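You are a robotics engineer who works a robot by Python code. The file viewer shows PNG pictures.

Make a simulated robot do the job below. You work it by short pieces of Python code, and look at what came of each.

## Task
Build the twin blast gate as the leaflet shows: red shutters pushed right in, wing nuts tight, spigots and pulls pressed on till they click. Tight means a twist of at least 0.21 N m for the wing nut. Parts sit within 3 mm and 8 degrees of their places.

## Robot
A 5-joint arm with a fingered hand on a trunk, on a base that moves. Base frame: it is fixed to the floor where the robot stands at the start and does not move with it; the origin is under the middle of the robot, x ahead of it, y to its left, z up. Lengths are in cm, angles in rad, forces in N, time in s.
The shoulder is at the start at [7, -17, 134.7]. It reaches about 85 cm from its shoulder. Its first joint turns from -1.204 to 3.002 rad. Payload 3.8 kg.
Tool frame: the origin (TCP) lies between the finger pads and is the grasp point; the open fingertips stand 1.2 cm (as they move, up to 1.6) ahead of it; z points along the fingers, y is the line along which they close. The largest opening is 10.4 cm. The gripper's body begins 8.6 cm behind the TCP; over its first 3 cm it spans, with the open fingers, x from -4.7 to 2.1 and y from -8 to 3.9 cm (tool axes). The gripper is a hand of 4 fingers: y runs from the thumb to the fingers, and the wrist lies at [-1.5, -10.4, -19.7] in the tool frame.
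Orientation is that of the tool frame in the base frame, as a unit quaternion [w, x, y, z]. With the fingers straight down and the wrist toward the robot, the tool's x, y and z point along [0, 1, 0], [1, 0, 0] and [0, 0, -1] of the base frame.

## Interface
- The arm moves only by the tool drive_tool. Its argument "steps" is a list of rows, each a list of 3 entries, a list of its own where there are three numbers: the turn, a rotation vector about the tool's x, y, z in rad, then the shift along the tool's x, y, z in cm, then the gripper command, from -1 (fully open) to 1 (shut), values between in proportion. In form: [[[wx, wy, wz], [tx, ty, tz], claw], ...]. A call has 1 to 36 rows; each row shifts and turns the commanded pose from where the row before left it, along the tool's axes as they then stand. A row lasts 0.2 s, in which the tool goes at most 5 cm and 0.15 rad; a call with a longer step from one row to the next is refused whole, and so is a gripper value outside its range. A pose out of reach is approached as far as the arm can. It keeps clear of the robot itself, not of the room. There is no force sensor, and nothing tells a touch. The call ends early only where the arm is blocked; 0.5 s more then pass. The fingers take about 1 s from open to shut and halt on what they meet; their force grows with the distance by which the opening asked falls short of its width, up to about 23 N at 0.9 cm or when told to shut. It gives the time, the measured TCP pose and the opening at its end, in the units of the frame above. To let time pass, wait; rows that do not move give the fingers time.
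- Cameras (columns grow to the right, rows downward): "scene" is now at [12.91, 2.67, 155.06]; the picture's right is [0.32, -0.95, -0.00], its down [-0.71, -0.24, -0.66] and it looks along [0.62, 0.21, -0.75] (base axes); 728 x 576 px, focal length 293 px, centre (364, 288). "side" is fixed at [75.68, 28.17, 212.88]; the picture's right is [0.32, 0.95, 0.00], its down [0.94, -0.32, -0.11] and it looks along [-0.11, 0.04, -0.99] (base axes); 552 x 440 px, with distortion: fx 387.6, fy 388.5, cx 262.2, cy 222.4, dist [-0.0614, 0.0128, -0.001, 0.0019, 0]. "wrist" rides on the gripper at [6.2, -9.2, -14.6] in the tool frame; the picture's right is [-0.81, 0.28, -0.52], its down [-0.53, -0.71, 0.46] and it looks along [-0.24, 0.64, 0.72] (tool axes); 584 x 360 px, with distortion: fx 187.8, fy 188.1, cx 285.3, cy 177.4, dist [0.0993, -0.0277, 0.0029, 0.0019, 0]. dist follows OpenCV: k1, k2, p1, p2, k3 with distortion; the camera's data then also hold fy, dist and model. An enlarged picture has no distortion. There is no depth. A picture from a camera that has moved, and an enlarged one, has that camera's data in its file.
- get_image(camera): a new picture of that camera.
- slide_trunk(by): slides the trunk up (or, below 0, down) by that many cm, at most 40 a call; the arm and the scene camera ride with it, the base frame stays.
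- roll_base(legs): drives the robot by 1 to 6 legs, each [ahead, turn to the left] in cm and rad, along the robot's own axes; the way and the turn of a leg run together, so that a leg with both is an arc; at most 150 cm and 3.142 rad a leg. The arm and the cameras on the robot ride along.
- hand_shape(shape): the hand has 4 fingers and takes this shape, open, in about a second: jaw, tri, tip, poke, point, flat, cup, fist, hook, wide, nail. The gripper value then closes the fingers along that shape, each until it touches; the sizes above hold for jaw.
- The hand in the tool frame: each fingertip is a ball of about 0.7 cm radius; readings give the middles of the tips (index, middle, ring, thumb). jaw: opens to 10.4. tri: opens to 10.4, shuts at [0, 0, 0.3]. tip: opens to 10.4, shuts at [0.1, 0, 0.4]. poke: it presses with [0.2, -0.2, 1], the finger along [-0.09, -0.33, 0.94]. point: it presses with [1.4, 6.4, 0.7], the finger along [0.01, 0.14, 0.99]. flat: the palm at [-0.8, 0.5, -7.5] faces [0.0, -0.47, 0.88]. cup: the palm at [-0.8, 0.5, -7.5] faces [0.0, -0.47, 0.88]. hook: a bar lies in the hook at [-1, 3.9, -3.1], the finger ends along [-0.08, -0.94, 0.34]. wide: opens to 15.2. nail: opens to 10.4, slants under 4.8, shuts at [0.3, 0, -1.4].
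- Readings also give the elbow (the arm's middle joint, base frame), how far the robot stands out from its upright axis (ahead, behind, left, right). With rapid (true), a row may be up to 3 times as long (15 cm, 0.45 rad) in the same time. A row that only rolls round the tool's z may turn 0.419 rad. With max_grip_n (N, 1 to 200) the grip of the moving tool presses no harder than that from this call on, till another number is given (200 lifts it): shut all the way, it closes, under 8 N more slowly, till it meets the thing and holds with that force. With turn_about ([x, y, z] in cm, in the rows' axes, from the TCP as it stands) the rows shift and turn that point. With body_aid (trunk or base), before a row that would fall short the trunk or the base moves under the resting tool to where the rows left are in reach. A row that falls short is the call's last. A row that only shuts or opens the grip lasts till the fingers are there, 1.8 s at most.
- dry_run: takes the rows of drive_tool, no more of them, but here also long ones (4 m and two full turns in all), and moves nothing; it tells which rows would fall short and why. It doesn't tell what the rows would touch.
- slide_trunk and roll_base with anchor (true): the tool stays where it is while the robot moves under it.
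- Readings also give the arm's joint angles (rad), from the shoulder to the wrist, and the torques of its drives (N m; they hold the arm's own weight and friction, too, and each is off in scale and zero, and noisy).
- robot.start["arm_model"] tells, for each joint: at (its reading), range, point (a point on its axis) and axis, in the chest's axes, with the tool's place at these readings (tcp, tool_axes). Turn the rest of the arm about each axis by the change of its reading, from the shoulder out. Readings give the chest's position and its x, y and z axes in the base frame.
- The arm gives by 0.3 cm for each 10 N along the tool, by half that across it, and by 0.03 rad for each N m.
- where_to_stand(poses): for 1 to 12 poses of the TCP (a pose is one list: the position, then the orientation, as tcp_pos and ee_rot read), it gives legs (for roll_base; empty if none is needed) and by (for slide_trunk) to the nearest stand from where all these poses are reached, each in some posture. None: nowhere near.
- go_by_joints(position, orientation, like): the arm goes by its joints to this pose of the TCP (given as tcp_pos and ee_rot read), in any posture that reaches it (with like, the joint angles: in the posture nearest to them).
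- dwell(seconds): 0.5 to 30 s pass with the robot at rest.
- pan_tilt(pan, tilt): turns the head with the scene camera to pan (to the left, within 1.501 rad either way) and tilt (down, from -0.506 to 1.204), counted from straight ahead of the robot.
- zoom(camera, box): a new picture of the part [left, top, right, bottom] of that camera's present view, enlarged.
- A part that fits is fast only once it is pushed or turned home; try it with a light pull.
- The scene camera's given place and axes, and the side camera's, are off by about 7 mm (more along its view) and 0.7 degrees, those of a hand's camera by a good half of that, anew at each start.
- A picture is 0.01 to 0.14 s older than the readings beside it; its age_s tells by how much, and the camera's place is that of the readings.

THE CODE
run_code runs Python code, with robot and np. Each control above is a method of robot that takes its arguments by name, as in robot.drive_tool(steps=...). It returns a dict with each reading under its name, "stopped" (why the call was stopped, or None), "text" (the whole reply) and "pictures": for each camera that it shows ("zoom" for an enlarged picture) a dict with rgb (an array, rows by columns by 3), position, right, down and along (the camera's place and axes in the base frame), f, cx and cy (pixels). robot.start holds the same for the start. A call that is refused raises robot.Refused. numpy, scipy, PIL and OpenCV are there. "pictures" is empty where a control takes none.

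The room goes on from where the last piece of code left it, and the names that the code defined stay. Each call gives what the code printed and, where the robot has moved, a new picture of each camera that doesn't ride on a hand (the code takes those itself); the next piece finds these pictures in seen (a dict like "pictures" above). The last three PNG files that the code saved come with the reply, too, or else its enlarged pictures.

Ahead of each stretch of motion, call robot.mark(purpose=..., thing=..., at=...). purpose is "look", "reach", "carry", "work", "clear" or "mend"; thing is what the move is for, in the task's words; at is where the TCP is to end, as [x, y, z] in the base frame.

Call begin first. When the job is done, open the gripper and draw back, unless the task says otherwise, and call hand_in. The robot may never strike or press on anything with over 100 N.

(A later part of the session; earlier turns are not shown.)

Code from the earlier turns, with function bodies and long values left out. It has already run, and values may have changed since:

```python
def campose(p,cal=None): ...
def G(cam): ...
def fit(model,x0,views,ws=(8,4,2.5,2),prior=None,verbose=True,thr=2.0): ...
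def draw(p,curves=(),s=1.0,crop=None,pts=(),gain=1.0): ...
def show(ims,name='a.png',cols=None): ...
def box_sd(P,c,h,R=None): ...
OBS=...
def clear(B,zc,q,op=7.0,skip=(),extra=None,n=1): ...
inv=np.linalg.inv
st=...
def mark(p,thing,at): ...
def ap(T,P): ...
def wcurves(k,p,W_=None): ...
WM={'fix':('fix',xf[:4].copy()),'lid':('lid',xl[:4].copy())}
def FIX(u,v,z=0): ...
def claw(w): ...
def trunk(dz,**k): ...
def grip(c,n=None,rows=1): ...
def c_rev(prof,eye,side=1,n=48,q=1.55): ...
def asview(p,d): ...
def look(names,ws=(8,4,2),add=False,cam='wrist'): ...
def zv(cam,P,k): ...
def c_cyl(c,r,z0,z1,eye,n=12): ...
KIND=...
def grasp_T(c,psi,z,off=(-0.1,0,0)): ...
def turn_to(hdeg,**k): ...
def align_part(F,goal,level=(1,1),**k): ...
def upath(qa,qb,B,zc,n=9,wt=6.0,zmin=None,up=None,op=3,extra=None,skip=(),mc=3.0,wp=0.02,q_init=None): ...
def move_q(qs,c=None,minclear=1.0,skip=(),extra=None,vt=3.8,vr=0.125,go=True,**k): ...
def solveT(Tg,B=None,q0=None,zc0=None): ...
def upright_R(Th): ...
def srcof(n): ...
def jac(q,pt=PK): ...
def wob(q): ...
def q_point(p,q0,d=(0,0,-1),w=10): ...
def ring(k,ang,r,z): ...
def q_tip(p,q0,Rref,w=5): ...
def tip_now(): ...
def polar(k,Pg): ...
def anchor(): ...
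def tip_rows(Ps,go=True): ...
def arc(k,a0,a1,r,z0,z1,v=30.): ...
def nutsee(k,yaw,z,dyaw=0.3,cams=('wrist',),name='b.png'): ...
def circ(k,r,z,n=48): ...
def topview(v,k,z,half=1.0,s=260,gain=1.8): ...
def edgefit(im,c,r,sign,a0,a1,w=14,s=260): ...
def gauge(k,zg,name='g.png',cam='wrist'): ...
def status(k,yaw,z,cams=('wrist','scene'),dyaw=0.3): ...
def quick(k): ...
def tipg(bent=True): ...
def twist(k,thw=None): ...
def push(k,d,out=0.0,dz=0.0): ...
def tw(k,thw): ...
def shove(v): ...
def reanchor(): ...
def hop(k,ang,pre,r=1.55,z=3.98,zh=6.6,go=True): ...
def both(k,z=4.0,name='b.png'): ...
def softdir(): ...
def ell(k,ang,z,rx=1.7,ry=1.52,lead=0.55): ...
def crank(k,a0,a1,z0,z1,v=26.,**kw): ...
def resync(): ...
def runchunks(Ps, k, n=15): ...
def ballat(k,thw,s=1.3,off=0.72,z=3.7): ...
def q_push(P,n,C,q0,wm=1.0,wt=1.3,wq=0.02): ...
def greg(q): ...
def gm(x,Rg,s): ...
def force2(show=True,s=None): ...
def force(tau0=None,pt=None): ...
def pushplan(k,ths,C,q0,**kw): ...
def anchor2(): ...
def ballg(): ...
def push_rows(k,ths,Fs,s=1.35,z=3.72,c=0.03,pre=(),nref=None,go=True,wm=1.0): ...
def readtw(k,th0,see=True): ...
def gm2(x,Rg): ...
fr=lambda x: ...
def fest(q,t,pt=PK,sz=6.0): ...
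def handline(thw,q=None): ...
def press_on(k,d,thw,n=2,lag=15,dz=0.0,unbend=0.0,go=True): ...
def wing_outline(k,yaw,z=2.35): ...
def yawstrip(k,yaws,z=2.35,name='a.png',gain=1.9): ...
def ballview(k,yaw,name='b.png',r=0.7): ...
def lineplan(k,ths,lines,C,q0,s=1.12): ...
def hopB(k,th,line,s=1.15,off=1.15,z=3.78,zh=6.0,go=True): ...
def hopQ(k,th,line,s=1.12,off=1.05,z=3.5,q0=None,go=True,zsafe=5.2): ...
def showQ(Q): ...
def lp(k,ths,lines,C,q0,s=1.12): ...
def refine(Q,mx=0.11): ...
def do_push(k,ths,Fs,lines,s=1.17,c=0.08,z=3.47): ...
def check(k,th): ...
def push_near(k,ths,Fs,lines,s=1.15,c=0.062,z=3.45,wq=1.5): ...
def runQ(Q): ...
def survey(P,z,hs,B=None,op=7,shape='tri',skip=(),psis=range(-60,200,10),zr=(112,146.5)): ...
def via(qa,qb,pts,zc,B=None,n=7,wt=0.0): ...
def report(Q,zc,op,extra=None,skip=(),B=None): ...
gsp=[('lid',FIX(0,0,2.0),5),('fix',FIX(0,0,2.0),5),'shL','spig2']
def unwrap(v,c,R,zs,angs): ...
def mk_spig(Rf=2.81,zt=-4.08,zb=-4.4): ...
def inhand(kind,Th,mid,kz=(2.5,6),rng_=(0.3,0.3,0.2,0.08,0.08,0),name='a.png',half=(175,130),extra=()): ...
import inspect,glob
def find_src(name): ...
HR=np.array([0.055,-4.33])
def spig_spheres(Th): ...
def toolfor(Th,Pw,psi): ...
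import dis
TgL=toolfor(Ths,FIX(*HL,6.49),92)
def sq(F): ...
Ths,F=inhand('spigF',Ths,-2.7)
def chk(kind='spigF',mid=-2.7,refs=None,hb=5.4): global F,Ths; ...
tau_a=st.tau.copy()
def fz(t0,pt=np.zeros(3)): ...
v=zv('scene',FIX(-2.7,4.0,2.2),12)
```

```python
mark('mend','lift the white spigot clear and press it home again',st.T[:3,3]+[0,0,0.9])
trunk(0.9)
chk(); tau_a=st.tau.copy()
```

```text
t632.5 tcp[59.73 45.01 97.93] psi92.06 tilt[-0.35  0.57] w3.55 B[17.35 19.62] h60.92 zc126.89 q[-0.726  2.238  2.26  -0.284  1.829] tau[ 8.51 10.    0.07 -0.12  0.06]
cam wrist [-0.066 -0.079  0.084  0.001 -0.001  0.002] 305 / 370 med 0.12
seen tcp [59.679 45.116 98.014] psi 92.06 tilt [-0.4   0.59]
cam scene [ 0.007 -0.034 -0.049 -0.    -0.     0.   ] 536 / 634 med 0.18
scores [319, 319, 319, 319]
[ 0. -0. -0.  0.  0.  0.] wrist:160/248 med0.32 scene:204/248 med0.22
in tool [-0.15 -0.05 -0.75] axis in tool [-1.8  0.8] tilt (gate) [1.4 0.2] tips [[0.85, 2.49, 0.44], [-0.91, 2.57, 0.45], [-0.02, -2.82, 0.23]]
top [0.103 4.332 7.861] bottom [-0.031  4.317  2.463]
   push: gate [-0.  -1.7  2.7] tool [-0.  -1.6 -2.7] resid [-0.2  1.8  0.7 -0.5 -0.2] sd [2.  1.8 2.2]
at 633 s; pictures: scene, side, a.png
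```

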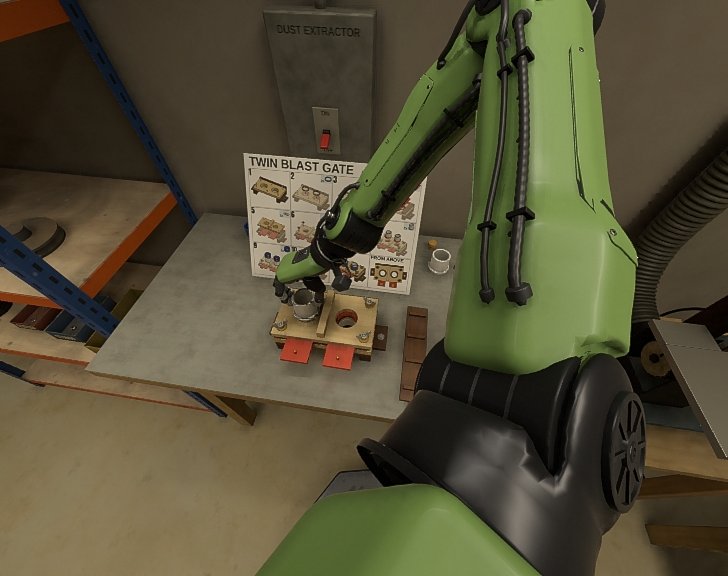

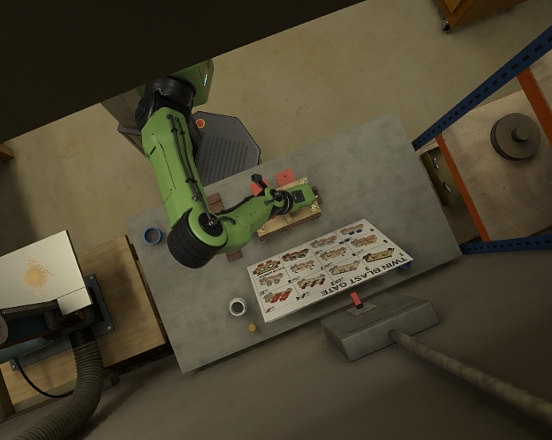

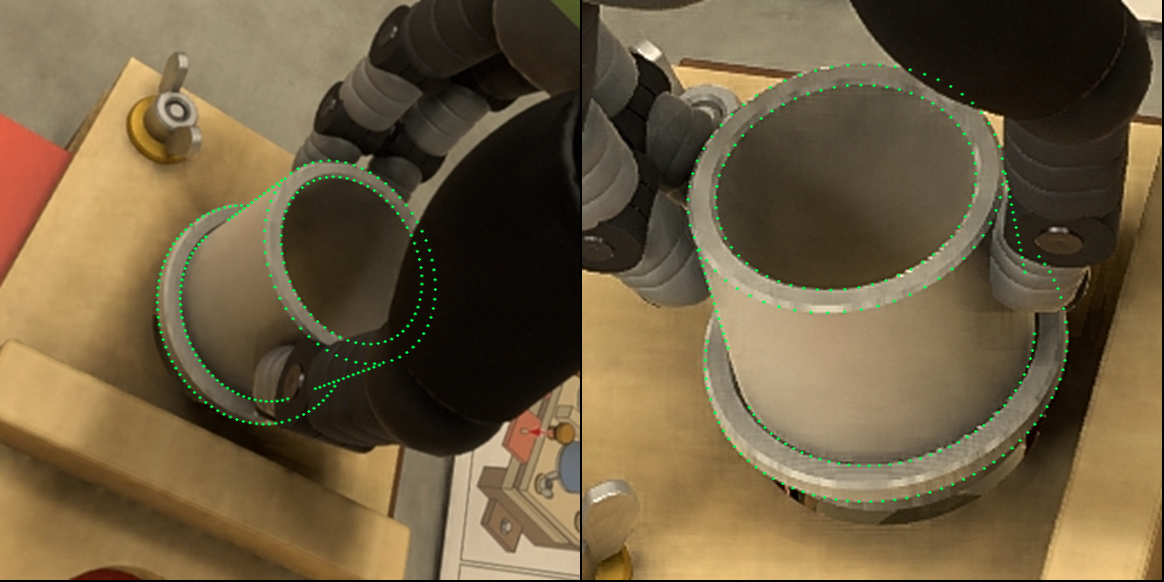

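```python
mark('work','press the white spigot into the left hole till it clicks',TgL[:3,3])
align_part(sq(F),(0.045,4.375,6.95),level=(1,1))
chk(); fz(tau_a)
```

```text
dq [ 0.003  0.009  0.018 -0.037 -0.006] trunk -1.08 err (np.float64(0.0), array([-0.,  0.,  0.]))
t633.4 tcp[59.53 45.08 98.2 ] psi92.08 tilt[-1.85  0.88] w3.62 B[17.37 19.62] h60.92 zc126.75 q[-0.721  2.248  2.281 -0.323  1.824] tau[ 7.91  7.81 -0.77 -0.15  0.05]
t634.2 tcp[59.74 45.11 97.1 ] psi92.07 tilt[-1.85  0.77] w3.62 B[17.33 19.58] h60.92 zc125.83 q[-0.723  2.246  2.279 -0.321  1.822] tau[ 7.83  7.87 -0.11 -0.23  0.02]
cam wrist [-0.038 -0.089 -0.083  0.001 -0.001  0.001] 287 / 371 med 0.15
seen tcp [59.635 45.204 97.132] psi 92.08 tilt [-1.93  0.95]
cam scene [ 0.009 -0.05   0.001 -0.    -0.     0.   ] 515 / 612 med 0.2
scores [312, 311, 311, 311]
[ 0. -0. -0.  0.  0. -0.] wrist:154/248 med0.29 scene:197/248 med0.21
in tool [-0.12 -0.13 -0.77] axis in tool [-1.3  0.4] tilt (gate) [-0.7 -0.5] tips [[0.98, 2.37, 0.39], [-0.78, 2.53, 0.31], [-0.01, -2.91, 0.25]]
top [0.019 4.343 7.005] bottom [0.082 4.392 1.605]
   push: gate [ 0.7 -2.8  0.9] tool [-0.8 -2.8 -0.9] resid [ 0.  -1.1  0.6 -0.7  0.3] sd [1.9 1.7 2.2]
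   change of push (gate) [ 0.8 -0.8 -2.2]
at 634 s; pictures: scene, side, a.png
```

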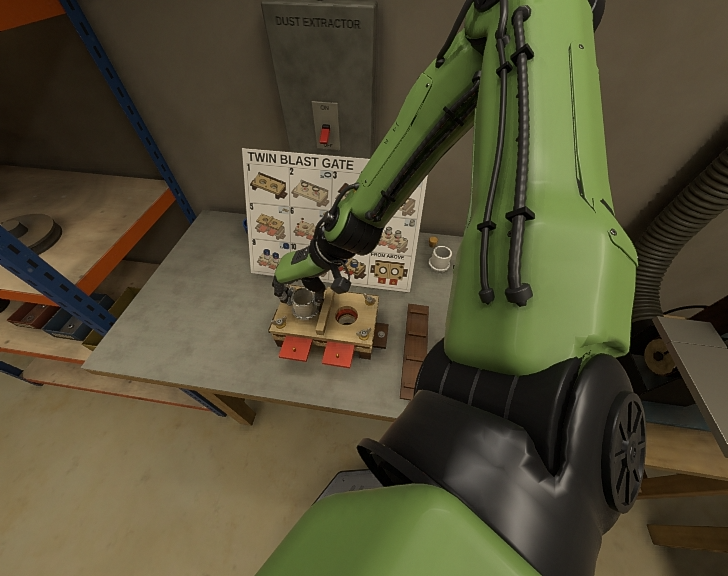

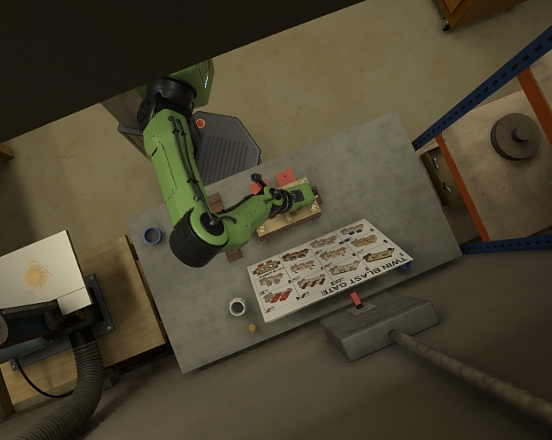

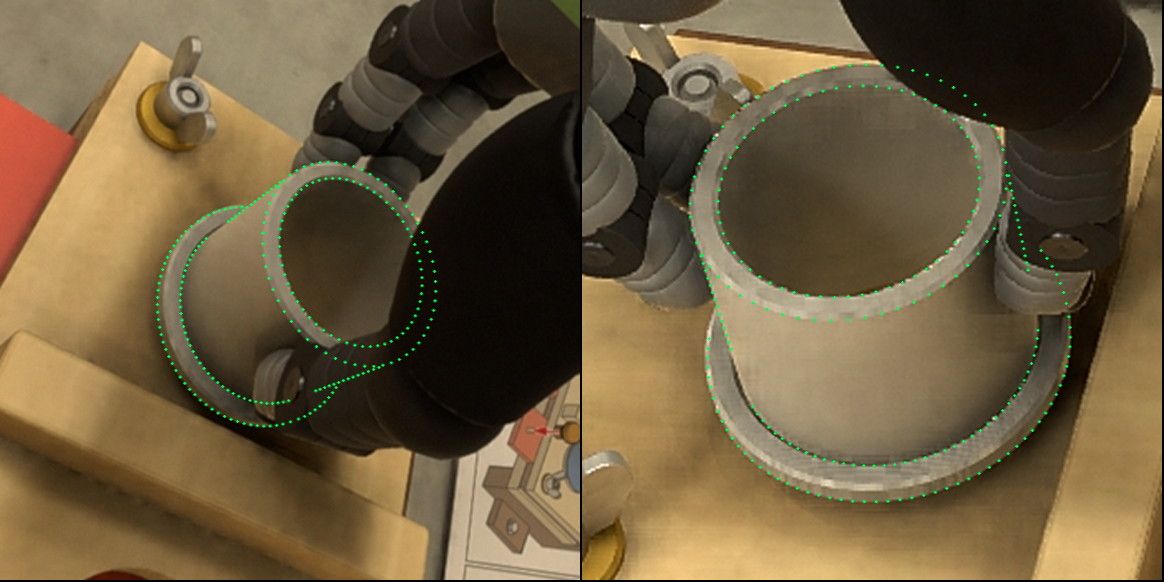

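```python
tau_a=st.tau.copy()
trunk(-0.36)
chk(); fz(tau_a)
```

```text
t634.8 tcp[59.61 45.07 96.72] psi92.07 tilt[-1.85  0.77] w3.62 B[17.43 19.64] h60.92 zc125.62 q[-0.724  2.244  2.279 -0.323  1.819] tau[ 7.47  9.59 -0.83 -0.14  0.11]
cam wrist [-0.101 -0.039  0.049 -0.    -0.     0.001] 281 / 323 med 0.1
seen tcp [59.616 45.128 96.822] psi 92.08 tilt [-1.84  0.83]
cam scene [ 0.006 -0.028 -0.027 -0.    -0.     0.   ] 522 / 608 med 0.18
scores [279, 279, 279, 278]
[ 0.    -0.001 -0.001  0.001  0.001 -0.   ] wrist:133/248 med0.40 scene:189/248 med0.26
in tool [-0.13 -0.13 -0.77] axis in tool [-1.3  0.1] tilt (gate) [-0.6 -0.7] tips [[0.98, 2.37, 0.39], [-0.78, 2.53, 0.31], [-0.01, -2.91, 0.25]]
top [0.002 4.268 6.687] bottom [0.057 4.333 1.287]
   push: gate [-0.5  4.8 -4.3] tool [0.8 4.8 4.3] resid [-0.3  1.3 -0.5  0.5 -0.2] sd [1.9 1.7 2.2]
   change of push (gate) [-1.3  8.4 -6. ]
at 635 s; pictures: scene, side, a.png
```

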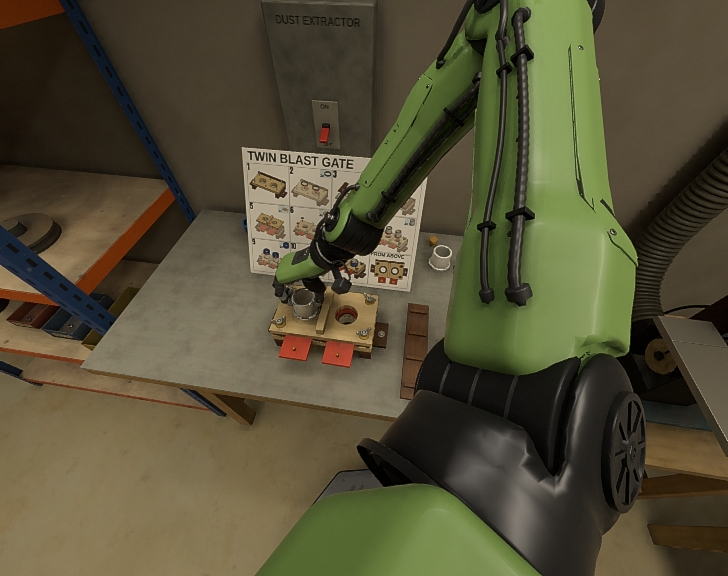

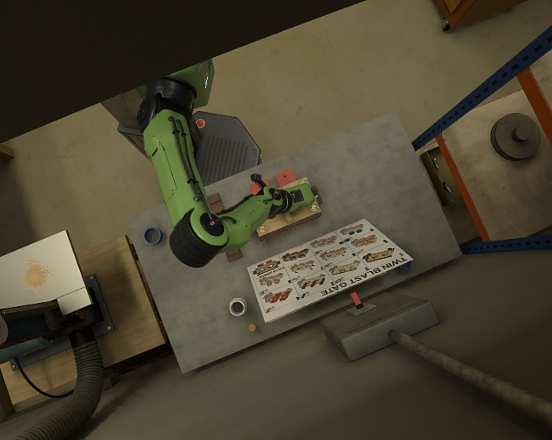

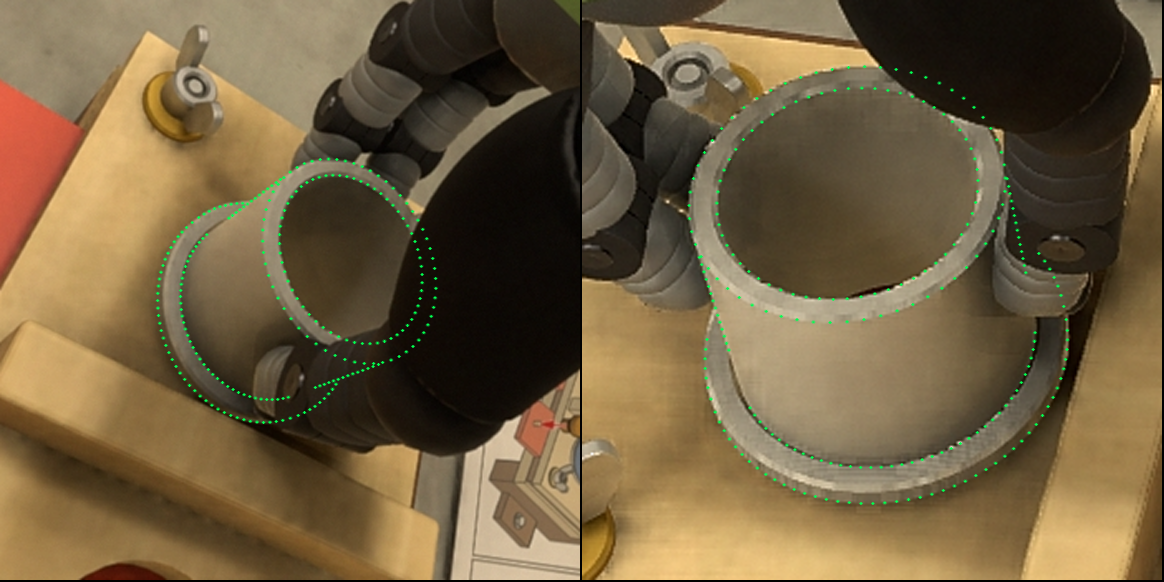

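```python
trunk(-1.05)
chk(); fz(tau_a)
```

```text
t635.4 tcp[59.54 45.23 96.36] psi91.97 tilt[-2.42  0.99] w3.87 B[17.17 19.31] h60.89 zc124.49 q[-0.712  2.271  2.279 -0.321  1.847] tau[1.31 6.8  0.69 0.72 0.05]
cam wrist [-0.057 -0.049  0.041  0.001 -0.002 -0.001] 265 / 318 med 0.14
seen tcp [59.532 45.367 96.427] psi 91.87 tilt [-2.34  1.09]
cam scene [-0.046 -0.102 -0.066  0.    -0.    -0.   ] 512 / 593 med 0.19
scores [262, 262, 262, 262]
[-0.    -0.     0.001 -0.    -0.     0.   ] wrist:127/248 med0.35 scene:181/248 med0.33
in tool [-0.24 -0.26 -1.03] axis in tool [-2.1  1. ] tilt (gate) [-0.2 -0.1] tips [[0.92, 2.24, 0.39], [-0.97, 2.35, 0.21], [-0.27, -3.12, 0.33]]
top [0.021 4.362 6.563] bottom [0.041 4.369 1.163]
   push: gate [ -2.2   3.2 -19.3] tool [ 3.1  2.8 19.2] resid [-0.6 -0.3 -1.3  0.9  0.4] sd [1.9 1.7 2.1]
   change of push (gate) [ -3.2   8.8 -22.8]
at 635 s; pictures: scene, side, a.png
```

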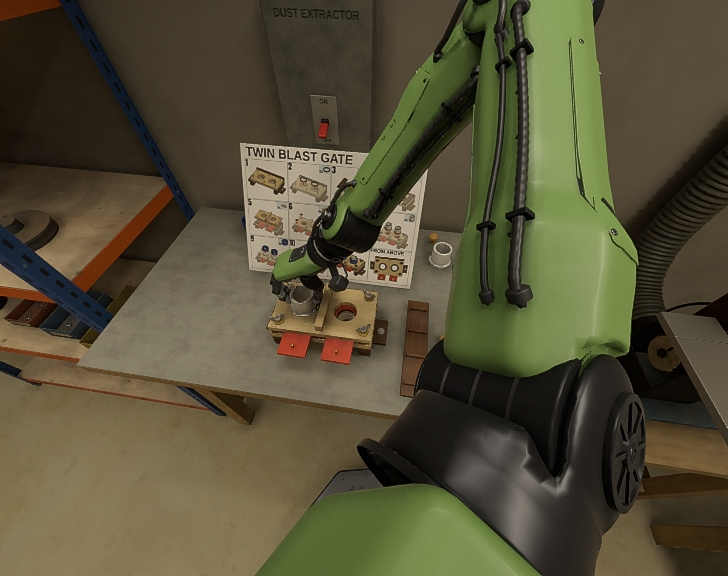

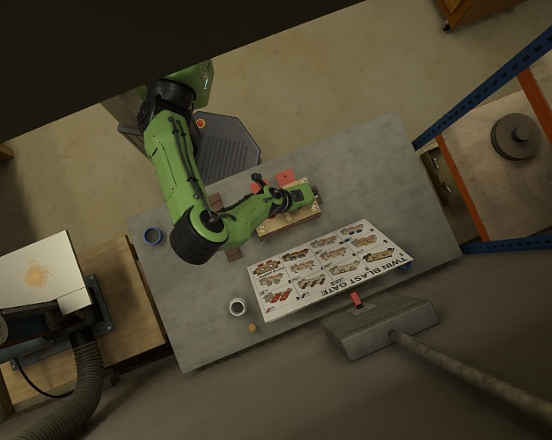

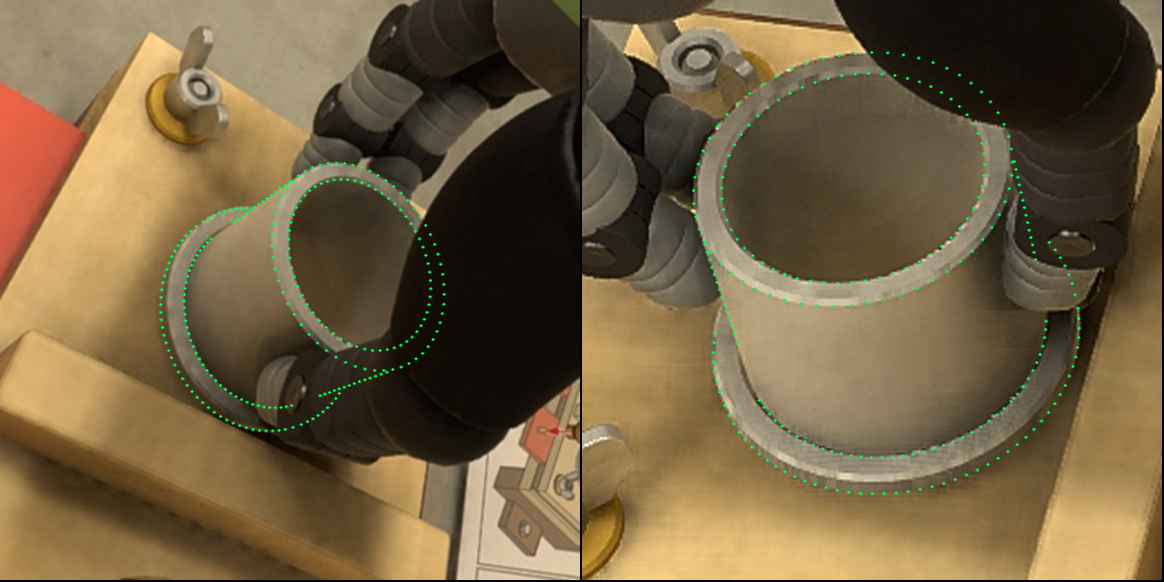

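```python
mark('work','check the white spigot with a light pull',st.T[:3,3]+[0,0,0.8])
trunk(0.8)
grip(1,3,rows=2)
chk(); fz(tau_a)
trunk(0.55)
chk(); fz(tau_a)
```

```text
t636.1 tcp[59.72 45.23 96.51] psi92.08 tilt[-1.96  0.77] w3.68 B[17.35 19.72] h60.94 zc125.11 q[-0.721  2.257  2.281 -0.321  1.833] tau[ 6.93  7.33 -0.81 -0.24 -0.01]
t636.9 tcp[59.72 45.2  96.53] psi92.08 tilt[-2.08  0.88] w3.9 B[17.34 19.72] h60.94 zc125.11 q[-0.719  2.25   2.281 -0.323  1.826] tau[ 6.91  7.56 -0.12 -0.13  0.05]
tips [[0.89, 2.41, 0.4], [-0.86, 2.46, 0.37], [-2.52, -0.39, -6.62], [-0.14, -3.04, 0.29]]
cam wrist [-0.032  0.013 -0.034 -0.001 -0.     0.001] 278 / 328 med 0.12
seen tcp [59.554 45.261 96.603] psi 92.07 tilt [-1.97  0.97]
cam scene [ 0.021 -0.023 -0.022  0.    -0.     0.   ] 515 / 595 med 0.18
scores [256, 256, 255, 255]
[-0.002 -0.001  0.002 -0.     0.     0.   ] wrist:126/248 med0.43 scene:174/248 med0.34
in tool [-0.21 -0.16 -0.85] axis in tool [-1.8  0.9] tilt (gate) [-0.2 -0.1] tips [[0.89, 2.41, 0.4], [-0.86, 2.46, 0.37], [-0.14, -3.04, 0.29]]
top [0.029 4.365 6.558] bottom [0.044 4.373 1.158]
   push: gate [ 0.1 -0.4 -2.9] tool [-0.  -0.5  2.9] resid [-0.1 -1.3  0.4 -0.6  0.5] sd [1.9 1.7 2.1]
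   change of push (gate) [-0.7  3.  -4.4]
t637.7 tcp[59.67 45.13 96.75] psi92.19 tilt[-1.85  0.65] w4.04 B[17.37 19.7 ] h60.93 zc125.83 q[-0.726  2.243  2.279 -0.321  1.817] tau[ 9.68  9.41 -0.82 -0.32  0.09]
cam wrist [-0.113 -0.077 -0.052 -0.    -0.     0.001] 284 / 331 med 0.12
seen tcp [59.603 45.136 96.867] psi 92.16 tilt [-1.74  0.73]
cam scene [ 0.01  -0.023 -0.034  0.    -0.     0.   ] 512 / 590 med 0.18
scores [283, 283, 283, 282]
[ 0.002  0.    -0.003  0.     0.    -0.   ] wrist:135/248 med0.32 scene:199/248 med0.30
in tool [-0.17 -0.04 -0.58] axis in tool [-1.6  0.6] tilt (gate) [-0.1 -0.1] tips [[0.95, 2.61, 0.41], [-0.85, 2.64, 0.43], [-0.14, -3.04, 0.29]]
top [0.039 4.366 6.549] bottom [0.053 4.375 1.149]
   push: gate [0.4 1.2 3.4] tool [-0.4  1.3 -3.4] resid [ 0.2  0.4 -0.1  0.2 -0.2] sd [1.9 1.7 2.2]
   change of push (gate) [-0.3  3.6  2.8]
at 638 s; pictures: scene, side, a.png
```

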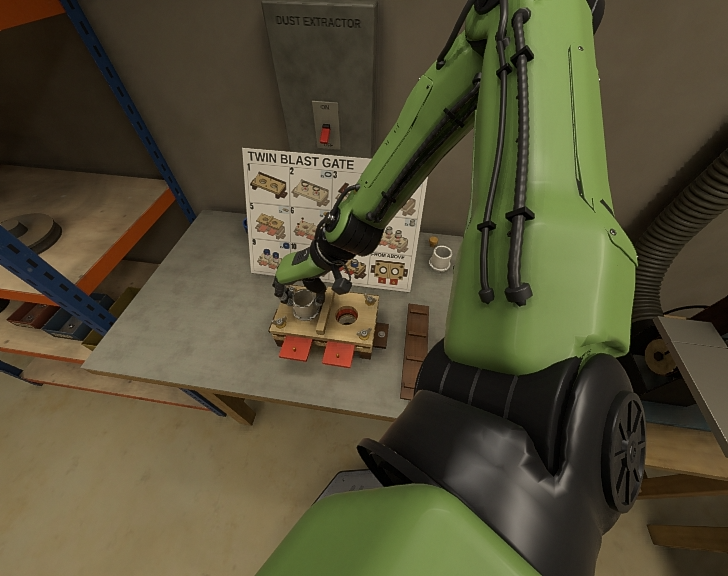

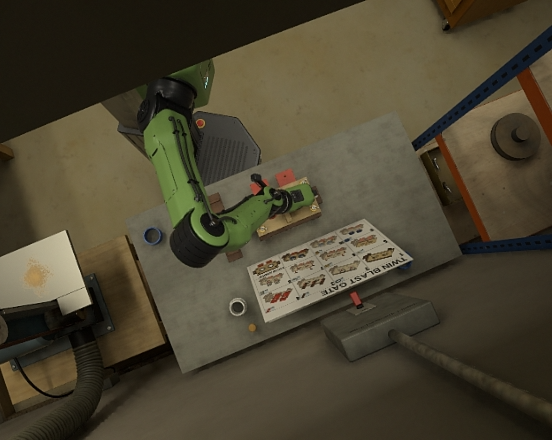

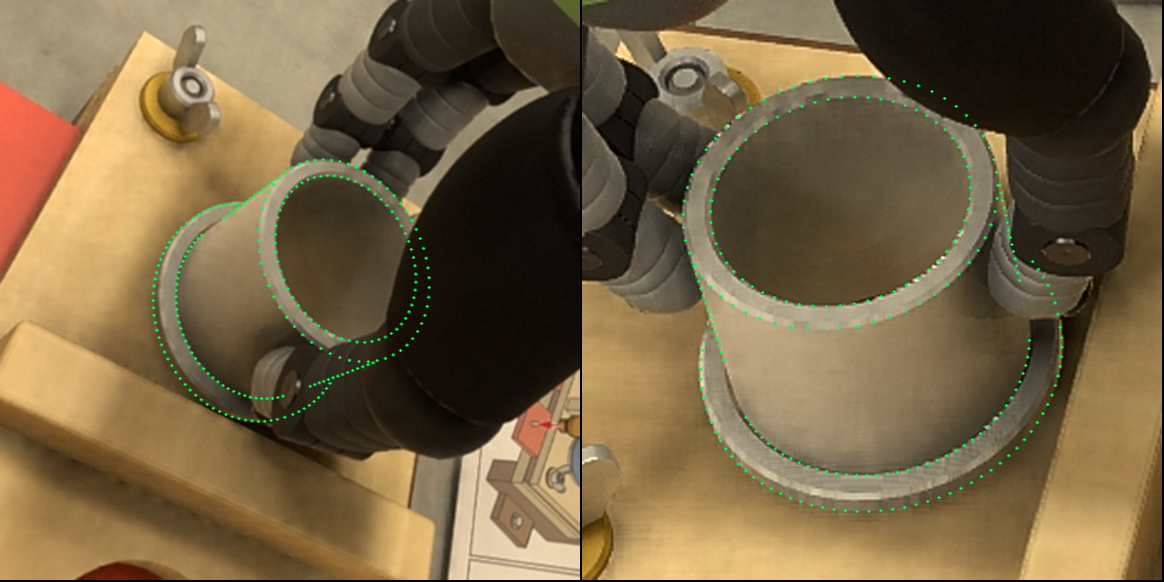

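```python
WM['spigL']=('spigF',np.r_[FIX(0.04,4.37,6.55),0.0]); WM.pop('spig1',None)
print(OBS['spig2'],OBS['col1'],OBS['col2'],OBS['pull1'],OBS['pull2'],OBS['handle'],sep='\n')
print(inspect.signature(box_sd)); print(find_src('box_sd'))
P2=WM['spig2'][1][:2]
o=survey(P2,90.6,[45,50,55,60.9],op=6.9,skip=('spig2',),psis=range(20,130,10))
print('hole R'); o=survey(FIX(*HR,0)[:2],96.75,[45,50,55,60.9],op=6.2,skip=('handle',),psis=range(40,160,10))
```

```text
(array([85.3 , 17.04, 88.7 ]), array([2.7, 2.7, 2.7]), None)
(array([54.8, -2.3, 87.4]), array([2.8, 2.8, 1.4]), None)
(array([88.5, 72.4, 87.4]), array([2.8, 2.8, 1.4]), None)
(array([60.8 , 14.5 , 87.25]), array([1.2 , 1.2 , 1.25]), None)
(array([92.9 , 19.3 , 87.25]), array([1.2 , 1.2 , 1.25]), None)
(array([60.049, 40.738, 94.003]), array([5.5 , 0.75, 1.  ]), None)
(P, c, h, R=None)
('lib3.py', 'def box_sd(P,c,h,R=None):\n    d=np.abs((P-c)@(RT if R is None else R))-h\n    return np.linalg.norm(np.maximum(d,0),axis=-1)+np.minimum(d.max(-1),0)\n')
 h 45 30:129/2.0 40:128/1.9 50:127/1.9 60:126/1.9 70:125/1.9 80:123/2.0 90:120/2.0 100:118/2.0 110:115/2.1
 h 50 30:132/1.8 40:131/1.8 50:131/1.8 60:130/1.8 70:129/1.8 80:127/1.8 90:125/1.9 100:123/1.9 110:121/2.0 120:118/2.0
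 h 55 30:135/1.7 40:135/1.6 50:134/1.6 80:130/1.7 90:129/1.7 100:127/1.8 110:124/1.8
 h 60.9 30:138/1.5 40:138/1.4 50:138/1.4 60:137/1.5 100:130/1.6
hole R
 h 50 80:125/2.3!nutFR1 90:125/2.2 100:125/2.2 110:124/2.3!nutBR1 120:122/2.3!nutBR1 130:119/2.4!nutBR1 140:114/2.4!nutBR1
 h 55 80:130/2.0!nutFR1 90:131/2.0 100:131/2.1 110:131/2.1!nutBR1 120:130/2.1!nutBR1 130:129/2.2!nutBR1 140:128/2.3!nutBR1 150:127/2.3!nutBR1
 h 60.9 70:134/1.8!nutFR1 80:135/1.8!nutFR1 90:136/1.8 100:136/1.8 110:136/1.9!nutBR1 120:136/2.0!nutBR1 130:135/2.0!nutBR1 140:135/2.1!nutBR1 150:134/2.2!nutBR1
at 638 s; pictures: none, as the robot has not moved
```

```python
OBS['spigL']=(FIX(0.04,4.37,4.3),np.array([2.4,2.4,2.25]),None)
Tg2=grasp_T(P2,np.radians(62),90.6,off=(-0.05,-0.1,0))
B52=np.r_[st.B[:2],np.radians(52)]
q2,zc2=solveT(Tg2,B=B52); print(q2,zc2,clear(B52,zc2,q2,6.9,('legR','legL','spig2','table'),None,n=3))
mark('clear','white spigot in the left hole',st.T[:3,3]+[0,0,9])
grip(claw(6.3),200,rows=2)
trunk(zc2+4.2-st.zc)
mark('reach','second white spigot',Tg2[:3,3])
turn_to(52,op=6.9)
q2,zc2=solveT(Tg2); print(q2,zc2)
Q=upath(st.q,q2,st.B,st.zc,n=8,wt=1.0,op=6.9,mc=3.0)
```

```text
[-0.918  1.707  1.393  0.284  1.568] 130.94886495941464 [(3.1, 'pull2'), (4.8, 'leaf'), (8.1, 'wall')]
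t639.1 tcp[59.6  45.23 97.02] psi92.19 tilt[-1.85  0.77] w6.43 B[17.45 19.52] h60.92 zc125.73 q[-0.723  2.246  2.281 -0.323  1.822] tau[ 8.25  8.34  0.01 -0.14  0.1 ]
tips [[0.81, 3.77, 0.37], [-0.86, 3.92, 0.45], [-2.49, -0.69, -5.6], [0.06, -4.03, 0.26]]
t640.8 tcp[ 59.62  45.02 106.26] psi92.19 tilt[-1.73  0.77] w6.4 B[17.4  19.59] h60.92 zc135.04 q[-0.723  2.246  2.281 -0.325  1.822] tau[ 8.34  9.2  -0.27 -0.11  0.13]
base clear 5.0 legR [17.4   19.59   0.908]
t642.2 tcp[ 63.08  38.4  106.36] psi83.48 tilt[-1.9   0.91] w6.41 B[17.4  19.55] h52.19 zc134.94 q[-0.721  2.246  2.279 -0.321  1.822] tau[ 8.01  8.8  -0.59 -0.18  0.  ]
[-0.918  1.704  1.394  0.281  1.568] 131.0316422428608
[ 66.  37. 103.] psi 83 tilt 1 (5.8, 'spigL') | [ 68.  34. 101.] psi 83 tilt 1 (4.5, 'nutBR') | [70. 31. 98.] psi 84 tilt 1 (3.9, 'nutBR') | [72. 28. 96.] psi 84 tilt 1 (3.9, 'rail') | [72. 25. 94.] psi 85 tilt 1 (3.0, 'rail') | [70. 22. 92.] psi 84 tilt 6 (3.0, 'rib4') | [71. 19. 90.] psi 79 tilt 10 (2.5, 'leaf') | [76. 16. 90.] psi 69 tilt 8 (2.1, 'spig2') | [85. 17. 95.] psi 61 tilt 0 (1.9, 'spig2') |
at 642 s; pictures: scene, side
```

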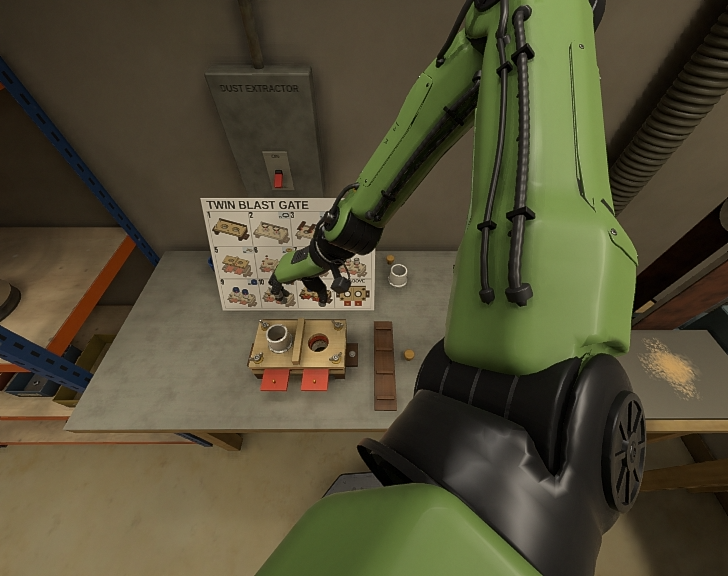

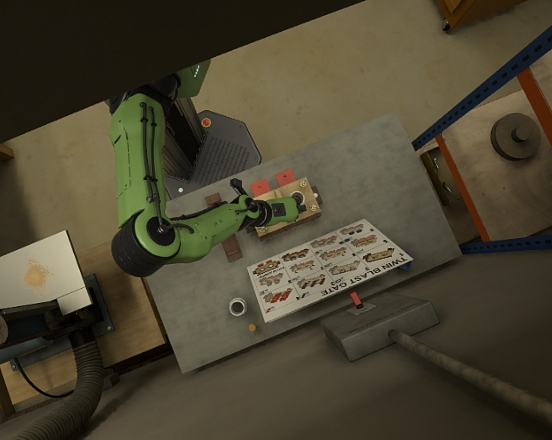

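```python
for pts in ([(68,28,103),(77,18.5,98.5)],[(70,28,103),(78,19,98)],[(69,27,102),(78,17,97.5)]):
    for wt in (0.0,1.0):
        Q=via(st.q,q2,pts,st.zc,n=8,wt=wt); report(Q,st.zc,6.9); print(np.array(Q)[:,1].round(2))
```

```text
[ 65.  35. 105.] psi 74 tilt 13 (7.7, 'spigL') | [ 66.  32. 104.] psi 87 tilt 28 (7.6, 'nutBR') | [ 68.  28. 103.] psi 85 tilt 33 (6.6, 'nutBR') | [ 70.  25. 102.] psi 82 tilt 35 (6.0, 'leaf') | [ 72.  22. 100.] psi 79 tilt 34 (3.7, 'leaf') | [75. 20. 99.] psi 75 tilt 30 (2.5, 'leaf') | [78. 18. 98.] psi 71 tilt 23 (1.1, 'leaf') | [82. 18. 96.] psi 66 tilt 13 (1.7, 'leaf') | [85. 17. 95.] psi 61 tilt 0 (1.9, 'spig2') | 
[2.06 1.95 1.87 1.82 1.77 1.74 1.71 1.7  1.7 ]
[ 65.  35. 105.] psi 70 tilt 11 (7.8, 'spigL') | [ 66.  32. 104.] psi 97 tilt 22 (7.8, 'nutBR') | [ 68.  29. 103.] psi 95 tilt 26 (6.6, 'nutBR') | [ 70.  25. 102.] psi 92 tilt 29 (6.4, 'leaf') | [ 72.  22. 100.] psi 88 tilt 28 (4.3, 'leaf') | [75. 20. 99.] psi 84 tilt 25 (2.7, 'leaf') | [78. 18. 98.] psi 79 tilt 19 (0.7, 'leaf') | [82. 18. 96.] psi 72 tilt 10 (1.2, 'leaf') | [85. 17. 95.] psi 61 tilt 0 (1.9, 'spig2') | 
[2.03 2.   1.92 1.86 1.81 1.77 1.74 1.72 1.7 ]
[ 65.  36. 105.] psi 74 tilt 13 (7.9, 'spigL') | [ 67.  33. 104.] psi 85 tilt 26 (8.3, 'nutBR') | [ 69.  29. 103.] psi 83 tilt 30 (7.7, 'nutBR') | [ 71.  26. 102.] psi 81 tilt 32 (5.4, 'leaf') | [ 73.  23. 101.] psi 78 tilt 31 (3.0, 'leaf') | [76. 21. 99.] psi 74 tilt 28 (1.9, 'leaf') | [79. 19. 97.] psi 70 tilt 22 (0.4, 'leaf') | [82. 18. 96.] psi 66 tilt 12 (1.4, 'leaf') | [85. 17. 95.] psi 61 tilt 0 (1.9, 'spig2') | 
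[2.06 1.94 1.88 1.82 1.78 1.74 1.72 1.7  1.7 ]
[ 65.  36. 105.] psi 70 tilt 11 (8.1, 'spigL') | [ 67.  33. 104.] psi 95 tilt 20 (8.2, 'nutBR') | [ 69.  30. 103.] psi 93 tilt 24 (7.6, 'nutBR') | [ 71.  26. 102.] psi 91 tilt 25 (5.9, 'leaf') | [ 73.  23. 101.] psi 87 tilt 25 (3.6, 'leaf') | [76. 21. 99.] psi 83 tilt 22 (1.7, 'leaf') | [79. 19. 97.] psi 78 tilt 17 (0.0, 'leaf') | [82. 18. 96.] psi 71 tilt 10 (1.0, 'leaf') | [85. 17. 95.] psi 61 tilt 0 (1.9, 'spig2') | 
[2.03 2.   1.93 1.87 1.82 1.78 1.75 1.72 1.7 ]
[ 65.  35. 105.] psi 74 tilt 12 (7.5, 'spigL') | [ 66.  32. 104.] psi 86 tilt 27 (7.3, 'nutBR') | [ 68.  29. 102.] psi 84 tilt 31 (6.2, 'nutBR') | [ 70.  25. 101.] psi 81 tilt 34 (5.7, 'leaf') | [ 72.  22. 100.] psi 78 tilt 34 (3.5, 'leaf') | [75. 19. 99.] psi 74 tilt 31 (2.4, 'leaf') | [78. 17. 97.] psi 71 tilt 24 (2.0, 'leaf') | [82. 17. 96.] psi 66 tilt 14 (2.2, 'leaf') | [85. 17. 95.] psi 61 tilt 0 (1.9, 'spig2') | 
[2.06 1.95 1.87 1.81 1.77 1.73 1.71 1.7  1.7 ]
[ 65.  35. 105.] psi 71 tilt 10 (7.6, 'spigL') | [ 66.  32. 103.] psi 96 tilt 20 (7.5, 'nutBR') | [ 68.  29. 102.] psi 94 tilt 25 (6.2, 'nutBR') | [ 70.  25. 101.] psi 91 tilt 27 (6.1, 'leaf') | [ 73.  22. 100.] psi 88 tilt 28 (4.0, 'leaf') | [75. 19. 99.] psi 83 tilt 25 (3.2, 'leaf') | [78. 17. 97.] psi 78 tilt 19 (1.7, 'leaf') | [82. 17. 96.] psi 72 tilt 11 (1.9, 'leaf') | [85. 17. 95.] psi 61 tilt 0 (1.9, 'spig2') | 
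[2.04 2.   1.92 1.85 1.8  1.76 1.73 1.72 1.7 ]
at 642 s; pictures: none, as the robot has not moved
```

```python
for pts in ([(68,27,102),(77,15.5,97.5)],[(68,26,101.5),(78,15,97)]):
    Q=via(st.q,q2,pts,st.zc,n=9,wt=0.0); report(Q,st.zc,6.9); print(np.array(Q)[:,1].round(2))
Q=via(st.q,q2,[(68,27,102),(77,15.5,97.5)],st.zc,n=9,wt=0.0)
move_q(Q,claw(6.6),op=6.9,vt=2.6,go=False)
```

```text
[ 64.  36. 105.] psi 75 tilt 11 (7.3, 'spigL') | [ 66.  32. 104.] psi 86 tilt 26 (7.4, 'nutBR') | [ 67.  29. 102.] psi 85 tilt 32 (5.9, 'nutBR') | [ 69.  25. 101.] psi 82 tilt 36 (5.5, 'nutBR') | [ 71.  22. 100.] psi 80 tilt 37 (4.9, 'leaf') | [73. 19. 99.] psi 77 tilt 36 (4.3, 'leaf') | [75. 16. 98.] psi 73 tilt 31 (3.4, 'leaf') | [78. 16. 97.] psi 70 tilt 24 (3.2, 'leaf') | [82. 16. 96.] psi 66 tilt 14 (2.7, 'spig2') | [85. 17. 95.] psi 61 tilt 0 (1.9, 'spig2') | 
[2.07 1.96 1.89 1.83 1.78 1.74 1.71 1.7  1.69 1.7 ]
[ 64.  36. 105.] psi 75 tilt 11 (7.2, 'spigL') | [ 65.  32. 103.] psi 87 tilt 27 (7.2, 'nutBR') | [ 67.  29. 102.] psi 85 tilt 32 (5.6, 'nutBR') | [ 68.  25. 101.] psi 83 tilt 36 (5.1, 'nutBR') | [ 70.  22. 100.] psi 80 tilt 37 (4.9, 'leaf') | [73. 18. 99.] psi 76 tilt 35 (4.3, 'leaf') | [75. 16. 98.] psi 73 tilt 31 (3.5, 'leaf') | [79. 15. 97.] psi 69 tilt 24 (3.5, 'leaf') | [82. 16. 96.] psi 66 tilt 14 (2.6, 'spig2') | [85. 17. 95.] psi 61 tilt 0 (1.9, 'spig2') | 
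[2.08 1.96 1.89 1.83 1.78 1.74 1.71 1.69 1.69 1.7 ]
rows 26 off 0.02 share 0.4 clear 1.9 spig2
at 642 s; pictures: scene, side
```

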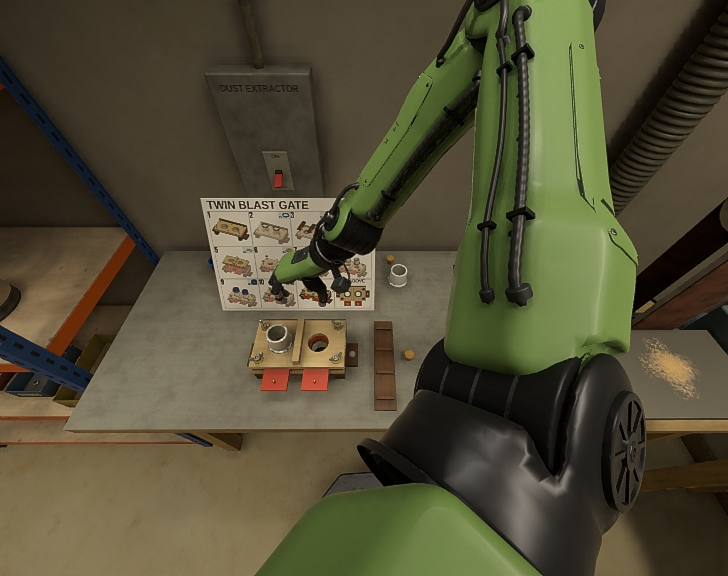

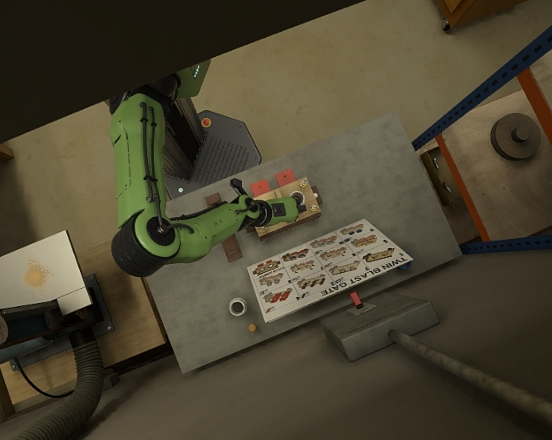

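```python
look(gsp,cam='scene')
vs1=[zv('scene',[61,14.5,87.2],14),zv('side',[61,14.5,87.2],14)]; vs2=[zv('scene',[93.1,19.3,87.2],14),zv('side',[93.1,19.3,87.2],14)]
st.wr=G('wrist')
show([draw(v,gain=1.3) for v in vs1+vs2],cols=2)
print([ (v['rgb'].shape,v['f']) for v in vs1+vs2])
```

```text
cam scene [-0.041 -0.017 -0.031  0.     0.    -0.   ] 536 / 624 med 0.17
[((576, 728, 3), 4100.6), ((443, 552, 3), 5392.4), ((576, 728, 3), 4094.9), ((443, 552, 3), 5380.4)]
at 642 s; pictures: a.png
```

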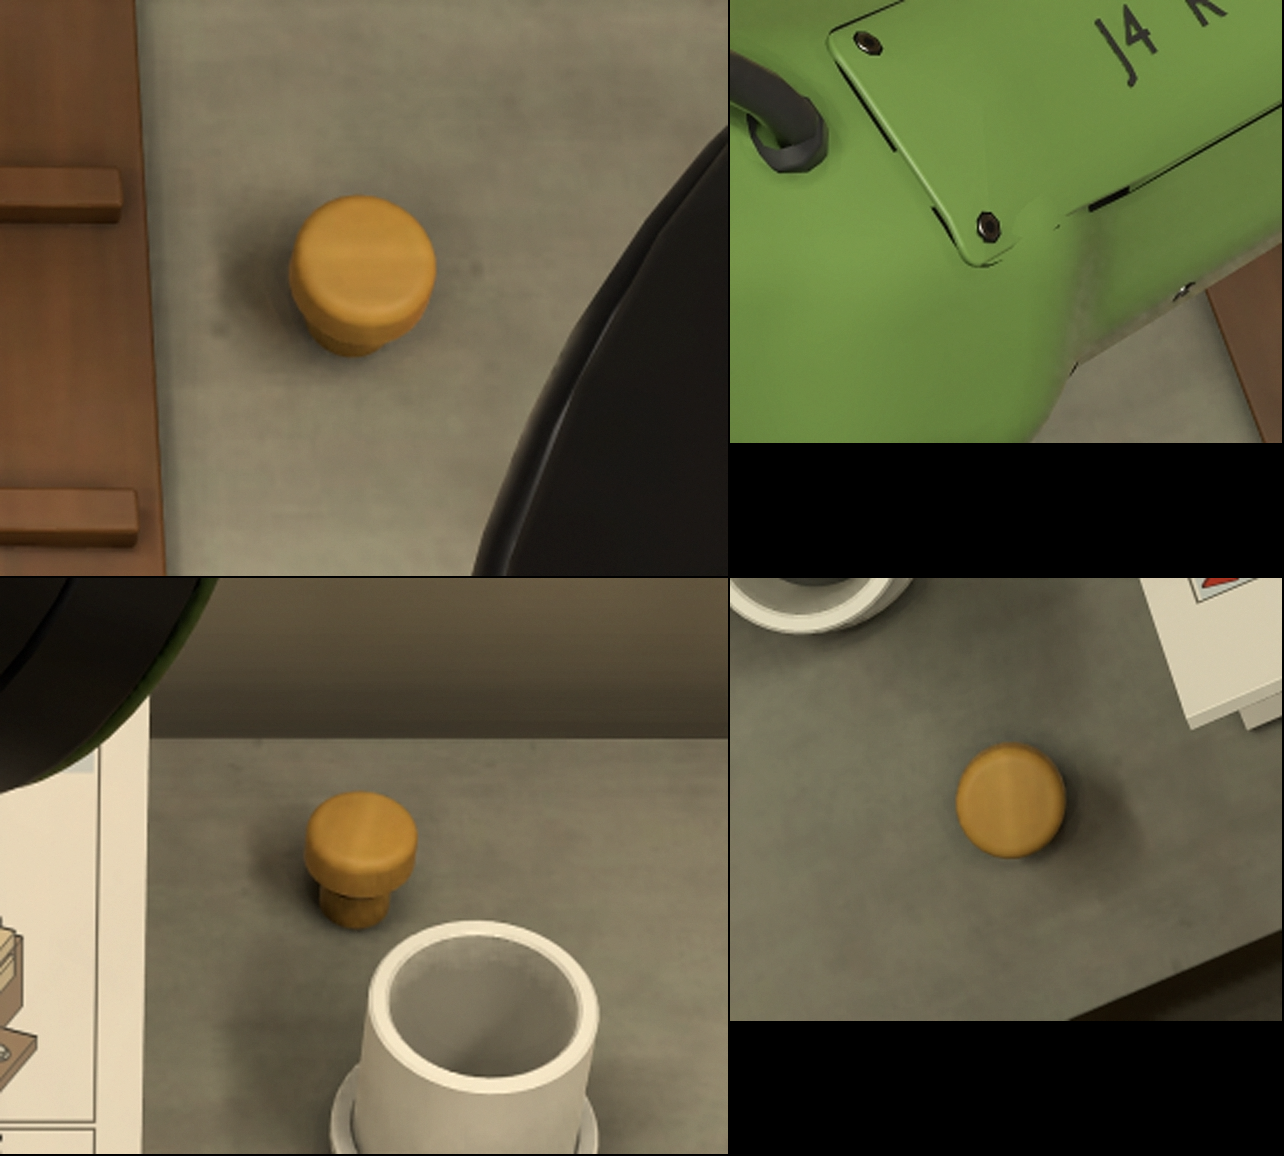

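```python
def c_knob(e,R=1.2,hh=1.0,rs=0.75,H=2.3,ch=0.2):
    """origin: middle of the top"""
    pr=[(0,0)]+[(R-ch+ch*np.sin(t),-ch+ch*np.cos(t)) for t in np.linspace(0,np.pi/2,4)]+[(R,-hh+0.06),(R-0.06,-hh),(0,-hh)]
    C=c_rev(pr,e,1,n=36)
    el=np.arctan2(e[2],np.hypot(e[0],e[1]))
    if el<1.3:
        C+=c_cyl((0,0),R,-hh+0.1,-ch,e,6)
        zv_=-hh-np.sqrt(R*R-rs*rs)*np.tan(el)-0.05
        if zv_>-H+0.15: C+=c_cyl((0,0),rs,-H+0.05,zv_,e,6)
        if (H-hh)/np.tan(el)>(R-rs)+0.1: C+=[c_rev([(rs,-hh),(rs,-H+0.04),(rs-0.04,-H),(0,-H)],e,1,n=20,q=1.2 if zv_>-H+0.15 else 0.7)[0]]
    return C
ZT=85.96
vv=[vs1[0],vs2[0],vs2[1]]
def mk(x,p):
    c=np.r_[x[0:2] if p is vv[0] else x[2:4],ZT+x[7]]
    e=campose(p)[0]-c; return [k+c for k in c_knob(e,*x[4:9])]
def mk_fixed():
    global mk
x0=np.array([61,14.5,93.1,19.3,1.2,1.0,0.75,2.3,0.2])
# keep the number of curve points fixed during a fit
def model_knob(x0):
    n0={id(p):[len(c) for c in mk(x0,p)] for p in vv}
    def m(x,p):
        C=mk(x,p)
        return C if [len(c) for c in C]==n0[id(p)] else mk(np.r_[x[:4],x0[4:]],p)
    return m
x=x0
for it in range(2): x=fit(model_knob(x),x,vv,ws=(12,8,4,2) if it==0 else (4,2),prior=lambda x:(x[4:]-x0[4:])/np.array([.3,.3,.3,.5,.1])*0.3,thr=1.0)
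show([draw(v,mk(x,v),gain=1.3) for v in vv],cols=3); xk=x
```

```text
code366:8: RuntimeWarning: invalid value encountered in sqrt
  zv_=-hh-np.sqrt(R*R-rs*rs)*np.tan(el)-0.05
[61.012 14.62  93.086 19.426  1.239  1.064  0.796  2.549  0.281] scene:101/104 med0.20 scene:115/116 med0.18 side:67/72 med0.36
[61.012 14.62  93.086 19.426  1.239  1.065  0.796  2.549  0.282] scene:101/104 med0.20 scene:115/116 med0.18 side:67/72 med0.36
at 642 s; pictures: none, as the robot has not moved
```

```python
import types
def gl_used():
    u={}
    def rec(co,nm):
        for ins in dis.get_instructions(co):
            if ins.opname=='LOAD_GLOBAL': u.setdefault(ins.argval,set()).add(nm)
        for k in co.co_consts:
            if isinstance(k,types.CodeType): rec(k,nm)
    for nm,f in list(globals().items()):
        if isinstance(f,types.FunctionType) and f.__globals__ is globals(): rec(f.__code__,nm)
    return u
U_=gl_used()
print({k:sorted(v)[:3] for k,v in U_.items() if k in globals() and not callable(globals()[k]) and not isinstance(globals()[k],types.ModuleType)})
print('mk' in U_, U_.get('mk'))
KIND['knob']=lambda e:c_knob(e,1.24,1.065,0.8,2.55,0.28)
WM['pull1']=('knob',np.r_[xk[0:2],ZT+2.55,0]); WM['pull2']=('knob',np.r_[xk[2:4],ZT+2.55,0])
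for k in ('pull1','pull2'): OBS[k]=(np.r_[WM[k][1][:2],87.25],np.array([1.2,1.2,1.28]),None)
OBS['spig2']=(np.r_[P2,88.67],np.array([2.5,2.5,2.7]),None)
```

```text
{'robot': ['G', 'Z', 'cmd_pose'], 'WT': ['pc'], 'st': ['CB', '_hs', 'align_part'], 'Th': ['pc'], 'F': ['chk', 'correct2', 'pc'], 'st_top': ['pc'], 'AX': ['fk', 'jac6'], 'Q0': ['fk'], 'PT': ['fk', 'jac6', 'spheres'], 'T0': ['fk'], 'SH': ['arm3', 'spheres', 'vik'], 'E1': ['arm3', 'vik'], 'E2': ['arm3'], 'Wt': ['_hs', 'hand_spheres', 'ik_res'], 'a7t': ['_hs', 'hand_spheres', 'ik_res'], 'Tz': ['ik_res'], 'RNG': ['arm_only', 'hopQ', 'inrange'], 'CAL': ['BA', 'TWC', 'asview'], 'SIZE': ['ZP', 'ZW', 'f'], 'M': ['res', 'trim'], 'L1': ['vik'], 'L2': ['vik'], 'A1': ['vik'], 'A2': ['vik'], 'ZC': ['sols'], 'WM': ['BA', 'FIX', 'GATE'], 'RT': ['arm_only', 'box_sd', 'boxedges'], 'OBS': ['boxedges', 'clear', 'nutpick'], 'IDX': ['upd'], 'LOG': ['cmd_chest', 'upd'], 'STUDS': ['ballat', 'ballview', 'both'], 'KIND': ['ballview', 'c_obj', 'mk_spig'], 'ST': ['BA', 'look', 'station'], 'PK': ['anchor', 'anchor2', 'do_push'], 'NOM': ['TWC'], 'dw': ['msil'], 'ds': ['msil'], 'Tv': ['msil'], 'G_': ['ballat', 'ballg', 'force'], 'sd0': ['zv'], 'vv': ['mk', 'model_knob'], 'ZT': ['mk'], 'wt': ['lidcheck'], 'Rg_': ['fr'], 'free': ['fr'], 'Lt': ['fr'], 'SG': ['fest', 'fr', 'fz'], 'gw': ['nutover', 'nutsee', 'readtw'], 'PN': ['px'], 'WING': ['c_nut'], 'gs': ['check', 'nutover', 'start_nut'], 'NUT': ['start_nut', 'status'], 'src': ['srcof'], 'FD': ['lineplan', 'lp', 'push_near'], 'SD': ['handline', 'lineplan', 'lp'], 'npar': ['force2', 'gm'], 'GX': ['force2'], 'GJ': ['fest'], 'RS': ['fest', 'fz'], 'refL': ['chk'], 'gsp': ['chk'], 'Ths': ['chk']}
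True {'model_knob'}
at 642 s; pictures: none, as the robot has not moved
```

```python
move_q(Q,claw(6.6),op=6.9,vt=2.6)
print(st.q-q2)
look([('spig2',np.r_[P2,91],3),('pull2',np.r_[WM['pull2'][1][:2],88],5)])
show([draw(p,wcurves(k[0],asview(p,st.d)) if False else (),gain=1.2) for p,k in st.it])
print('spigot in tool',ap(inv(st.Tv),np.r_[P2,91.34]))
```

```text
rows 26 off 0.02 share 0.4 clear 2.0 spig2
t647.8 tcp[85.48 17.12 94.53] psi61.98 tilt[0.14 0.08] w6.66 B[17.26 19.55] h52.18 zc135.08 q[-0.918  1.7    1.388  0.286  1.566] tau[ 5.2  12.64 -1.63  0.01  0.09]
[ 0.    -0.004 -0.006  0.005 -0.002]
cam wrist [-0.025 -0.003  0.028  0.    -0.002 -0.   ] 184 / 200 med 0.2
seen tcp [85.488 17.131 94.56 ] psi 61.99 tilt [0.17 0.11]
spigot in tool [ 0.04  -0.035  3.22 ]
at 648 s; pictures: scene, side, a.png
```

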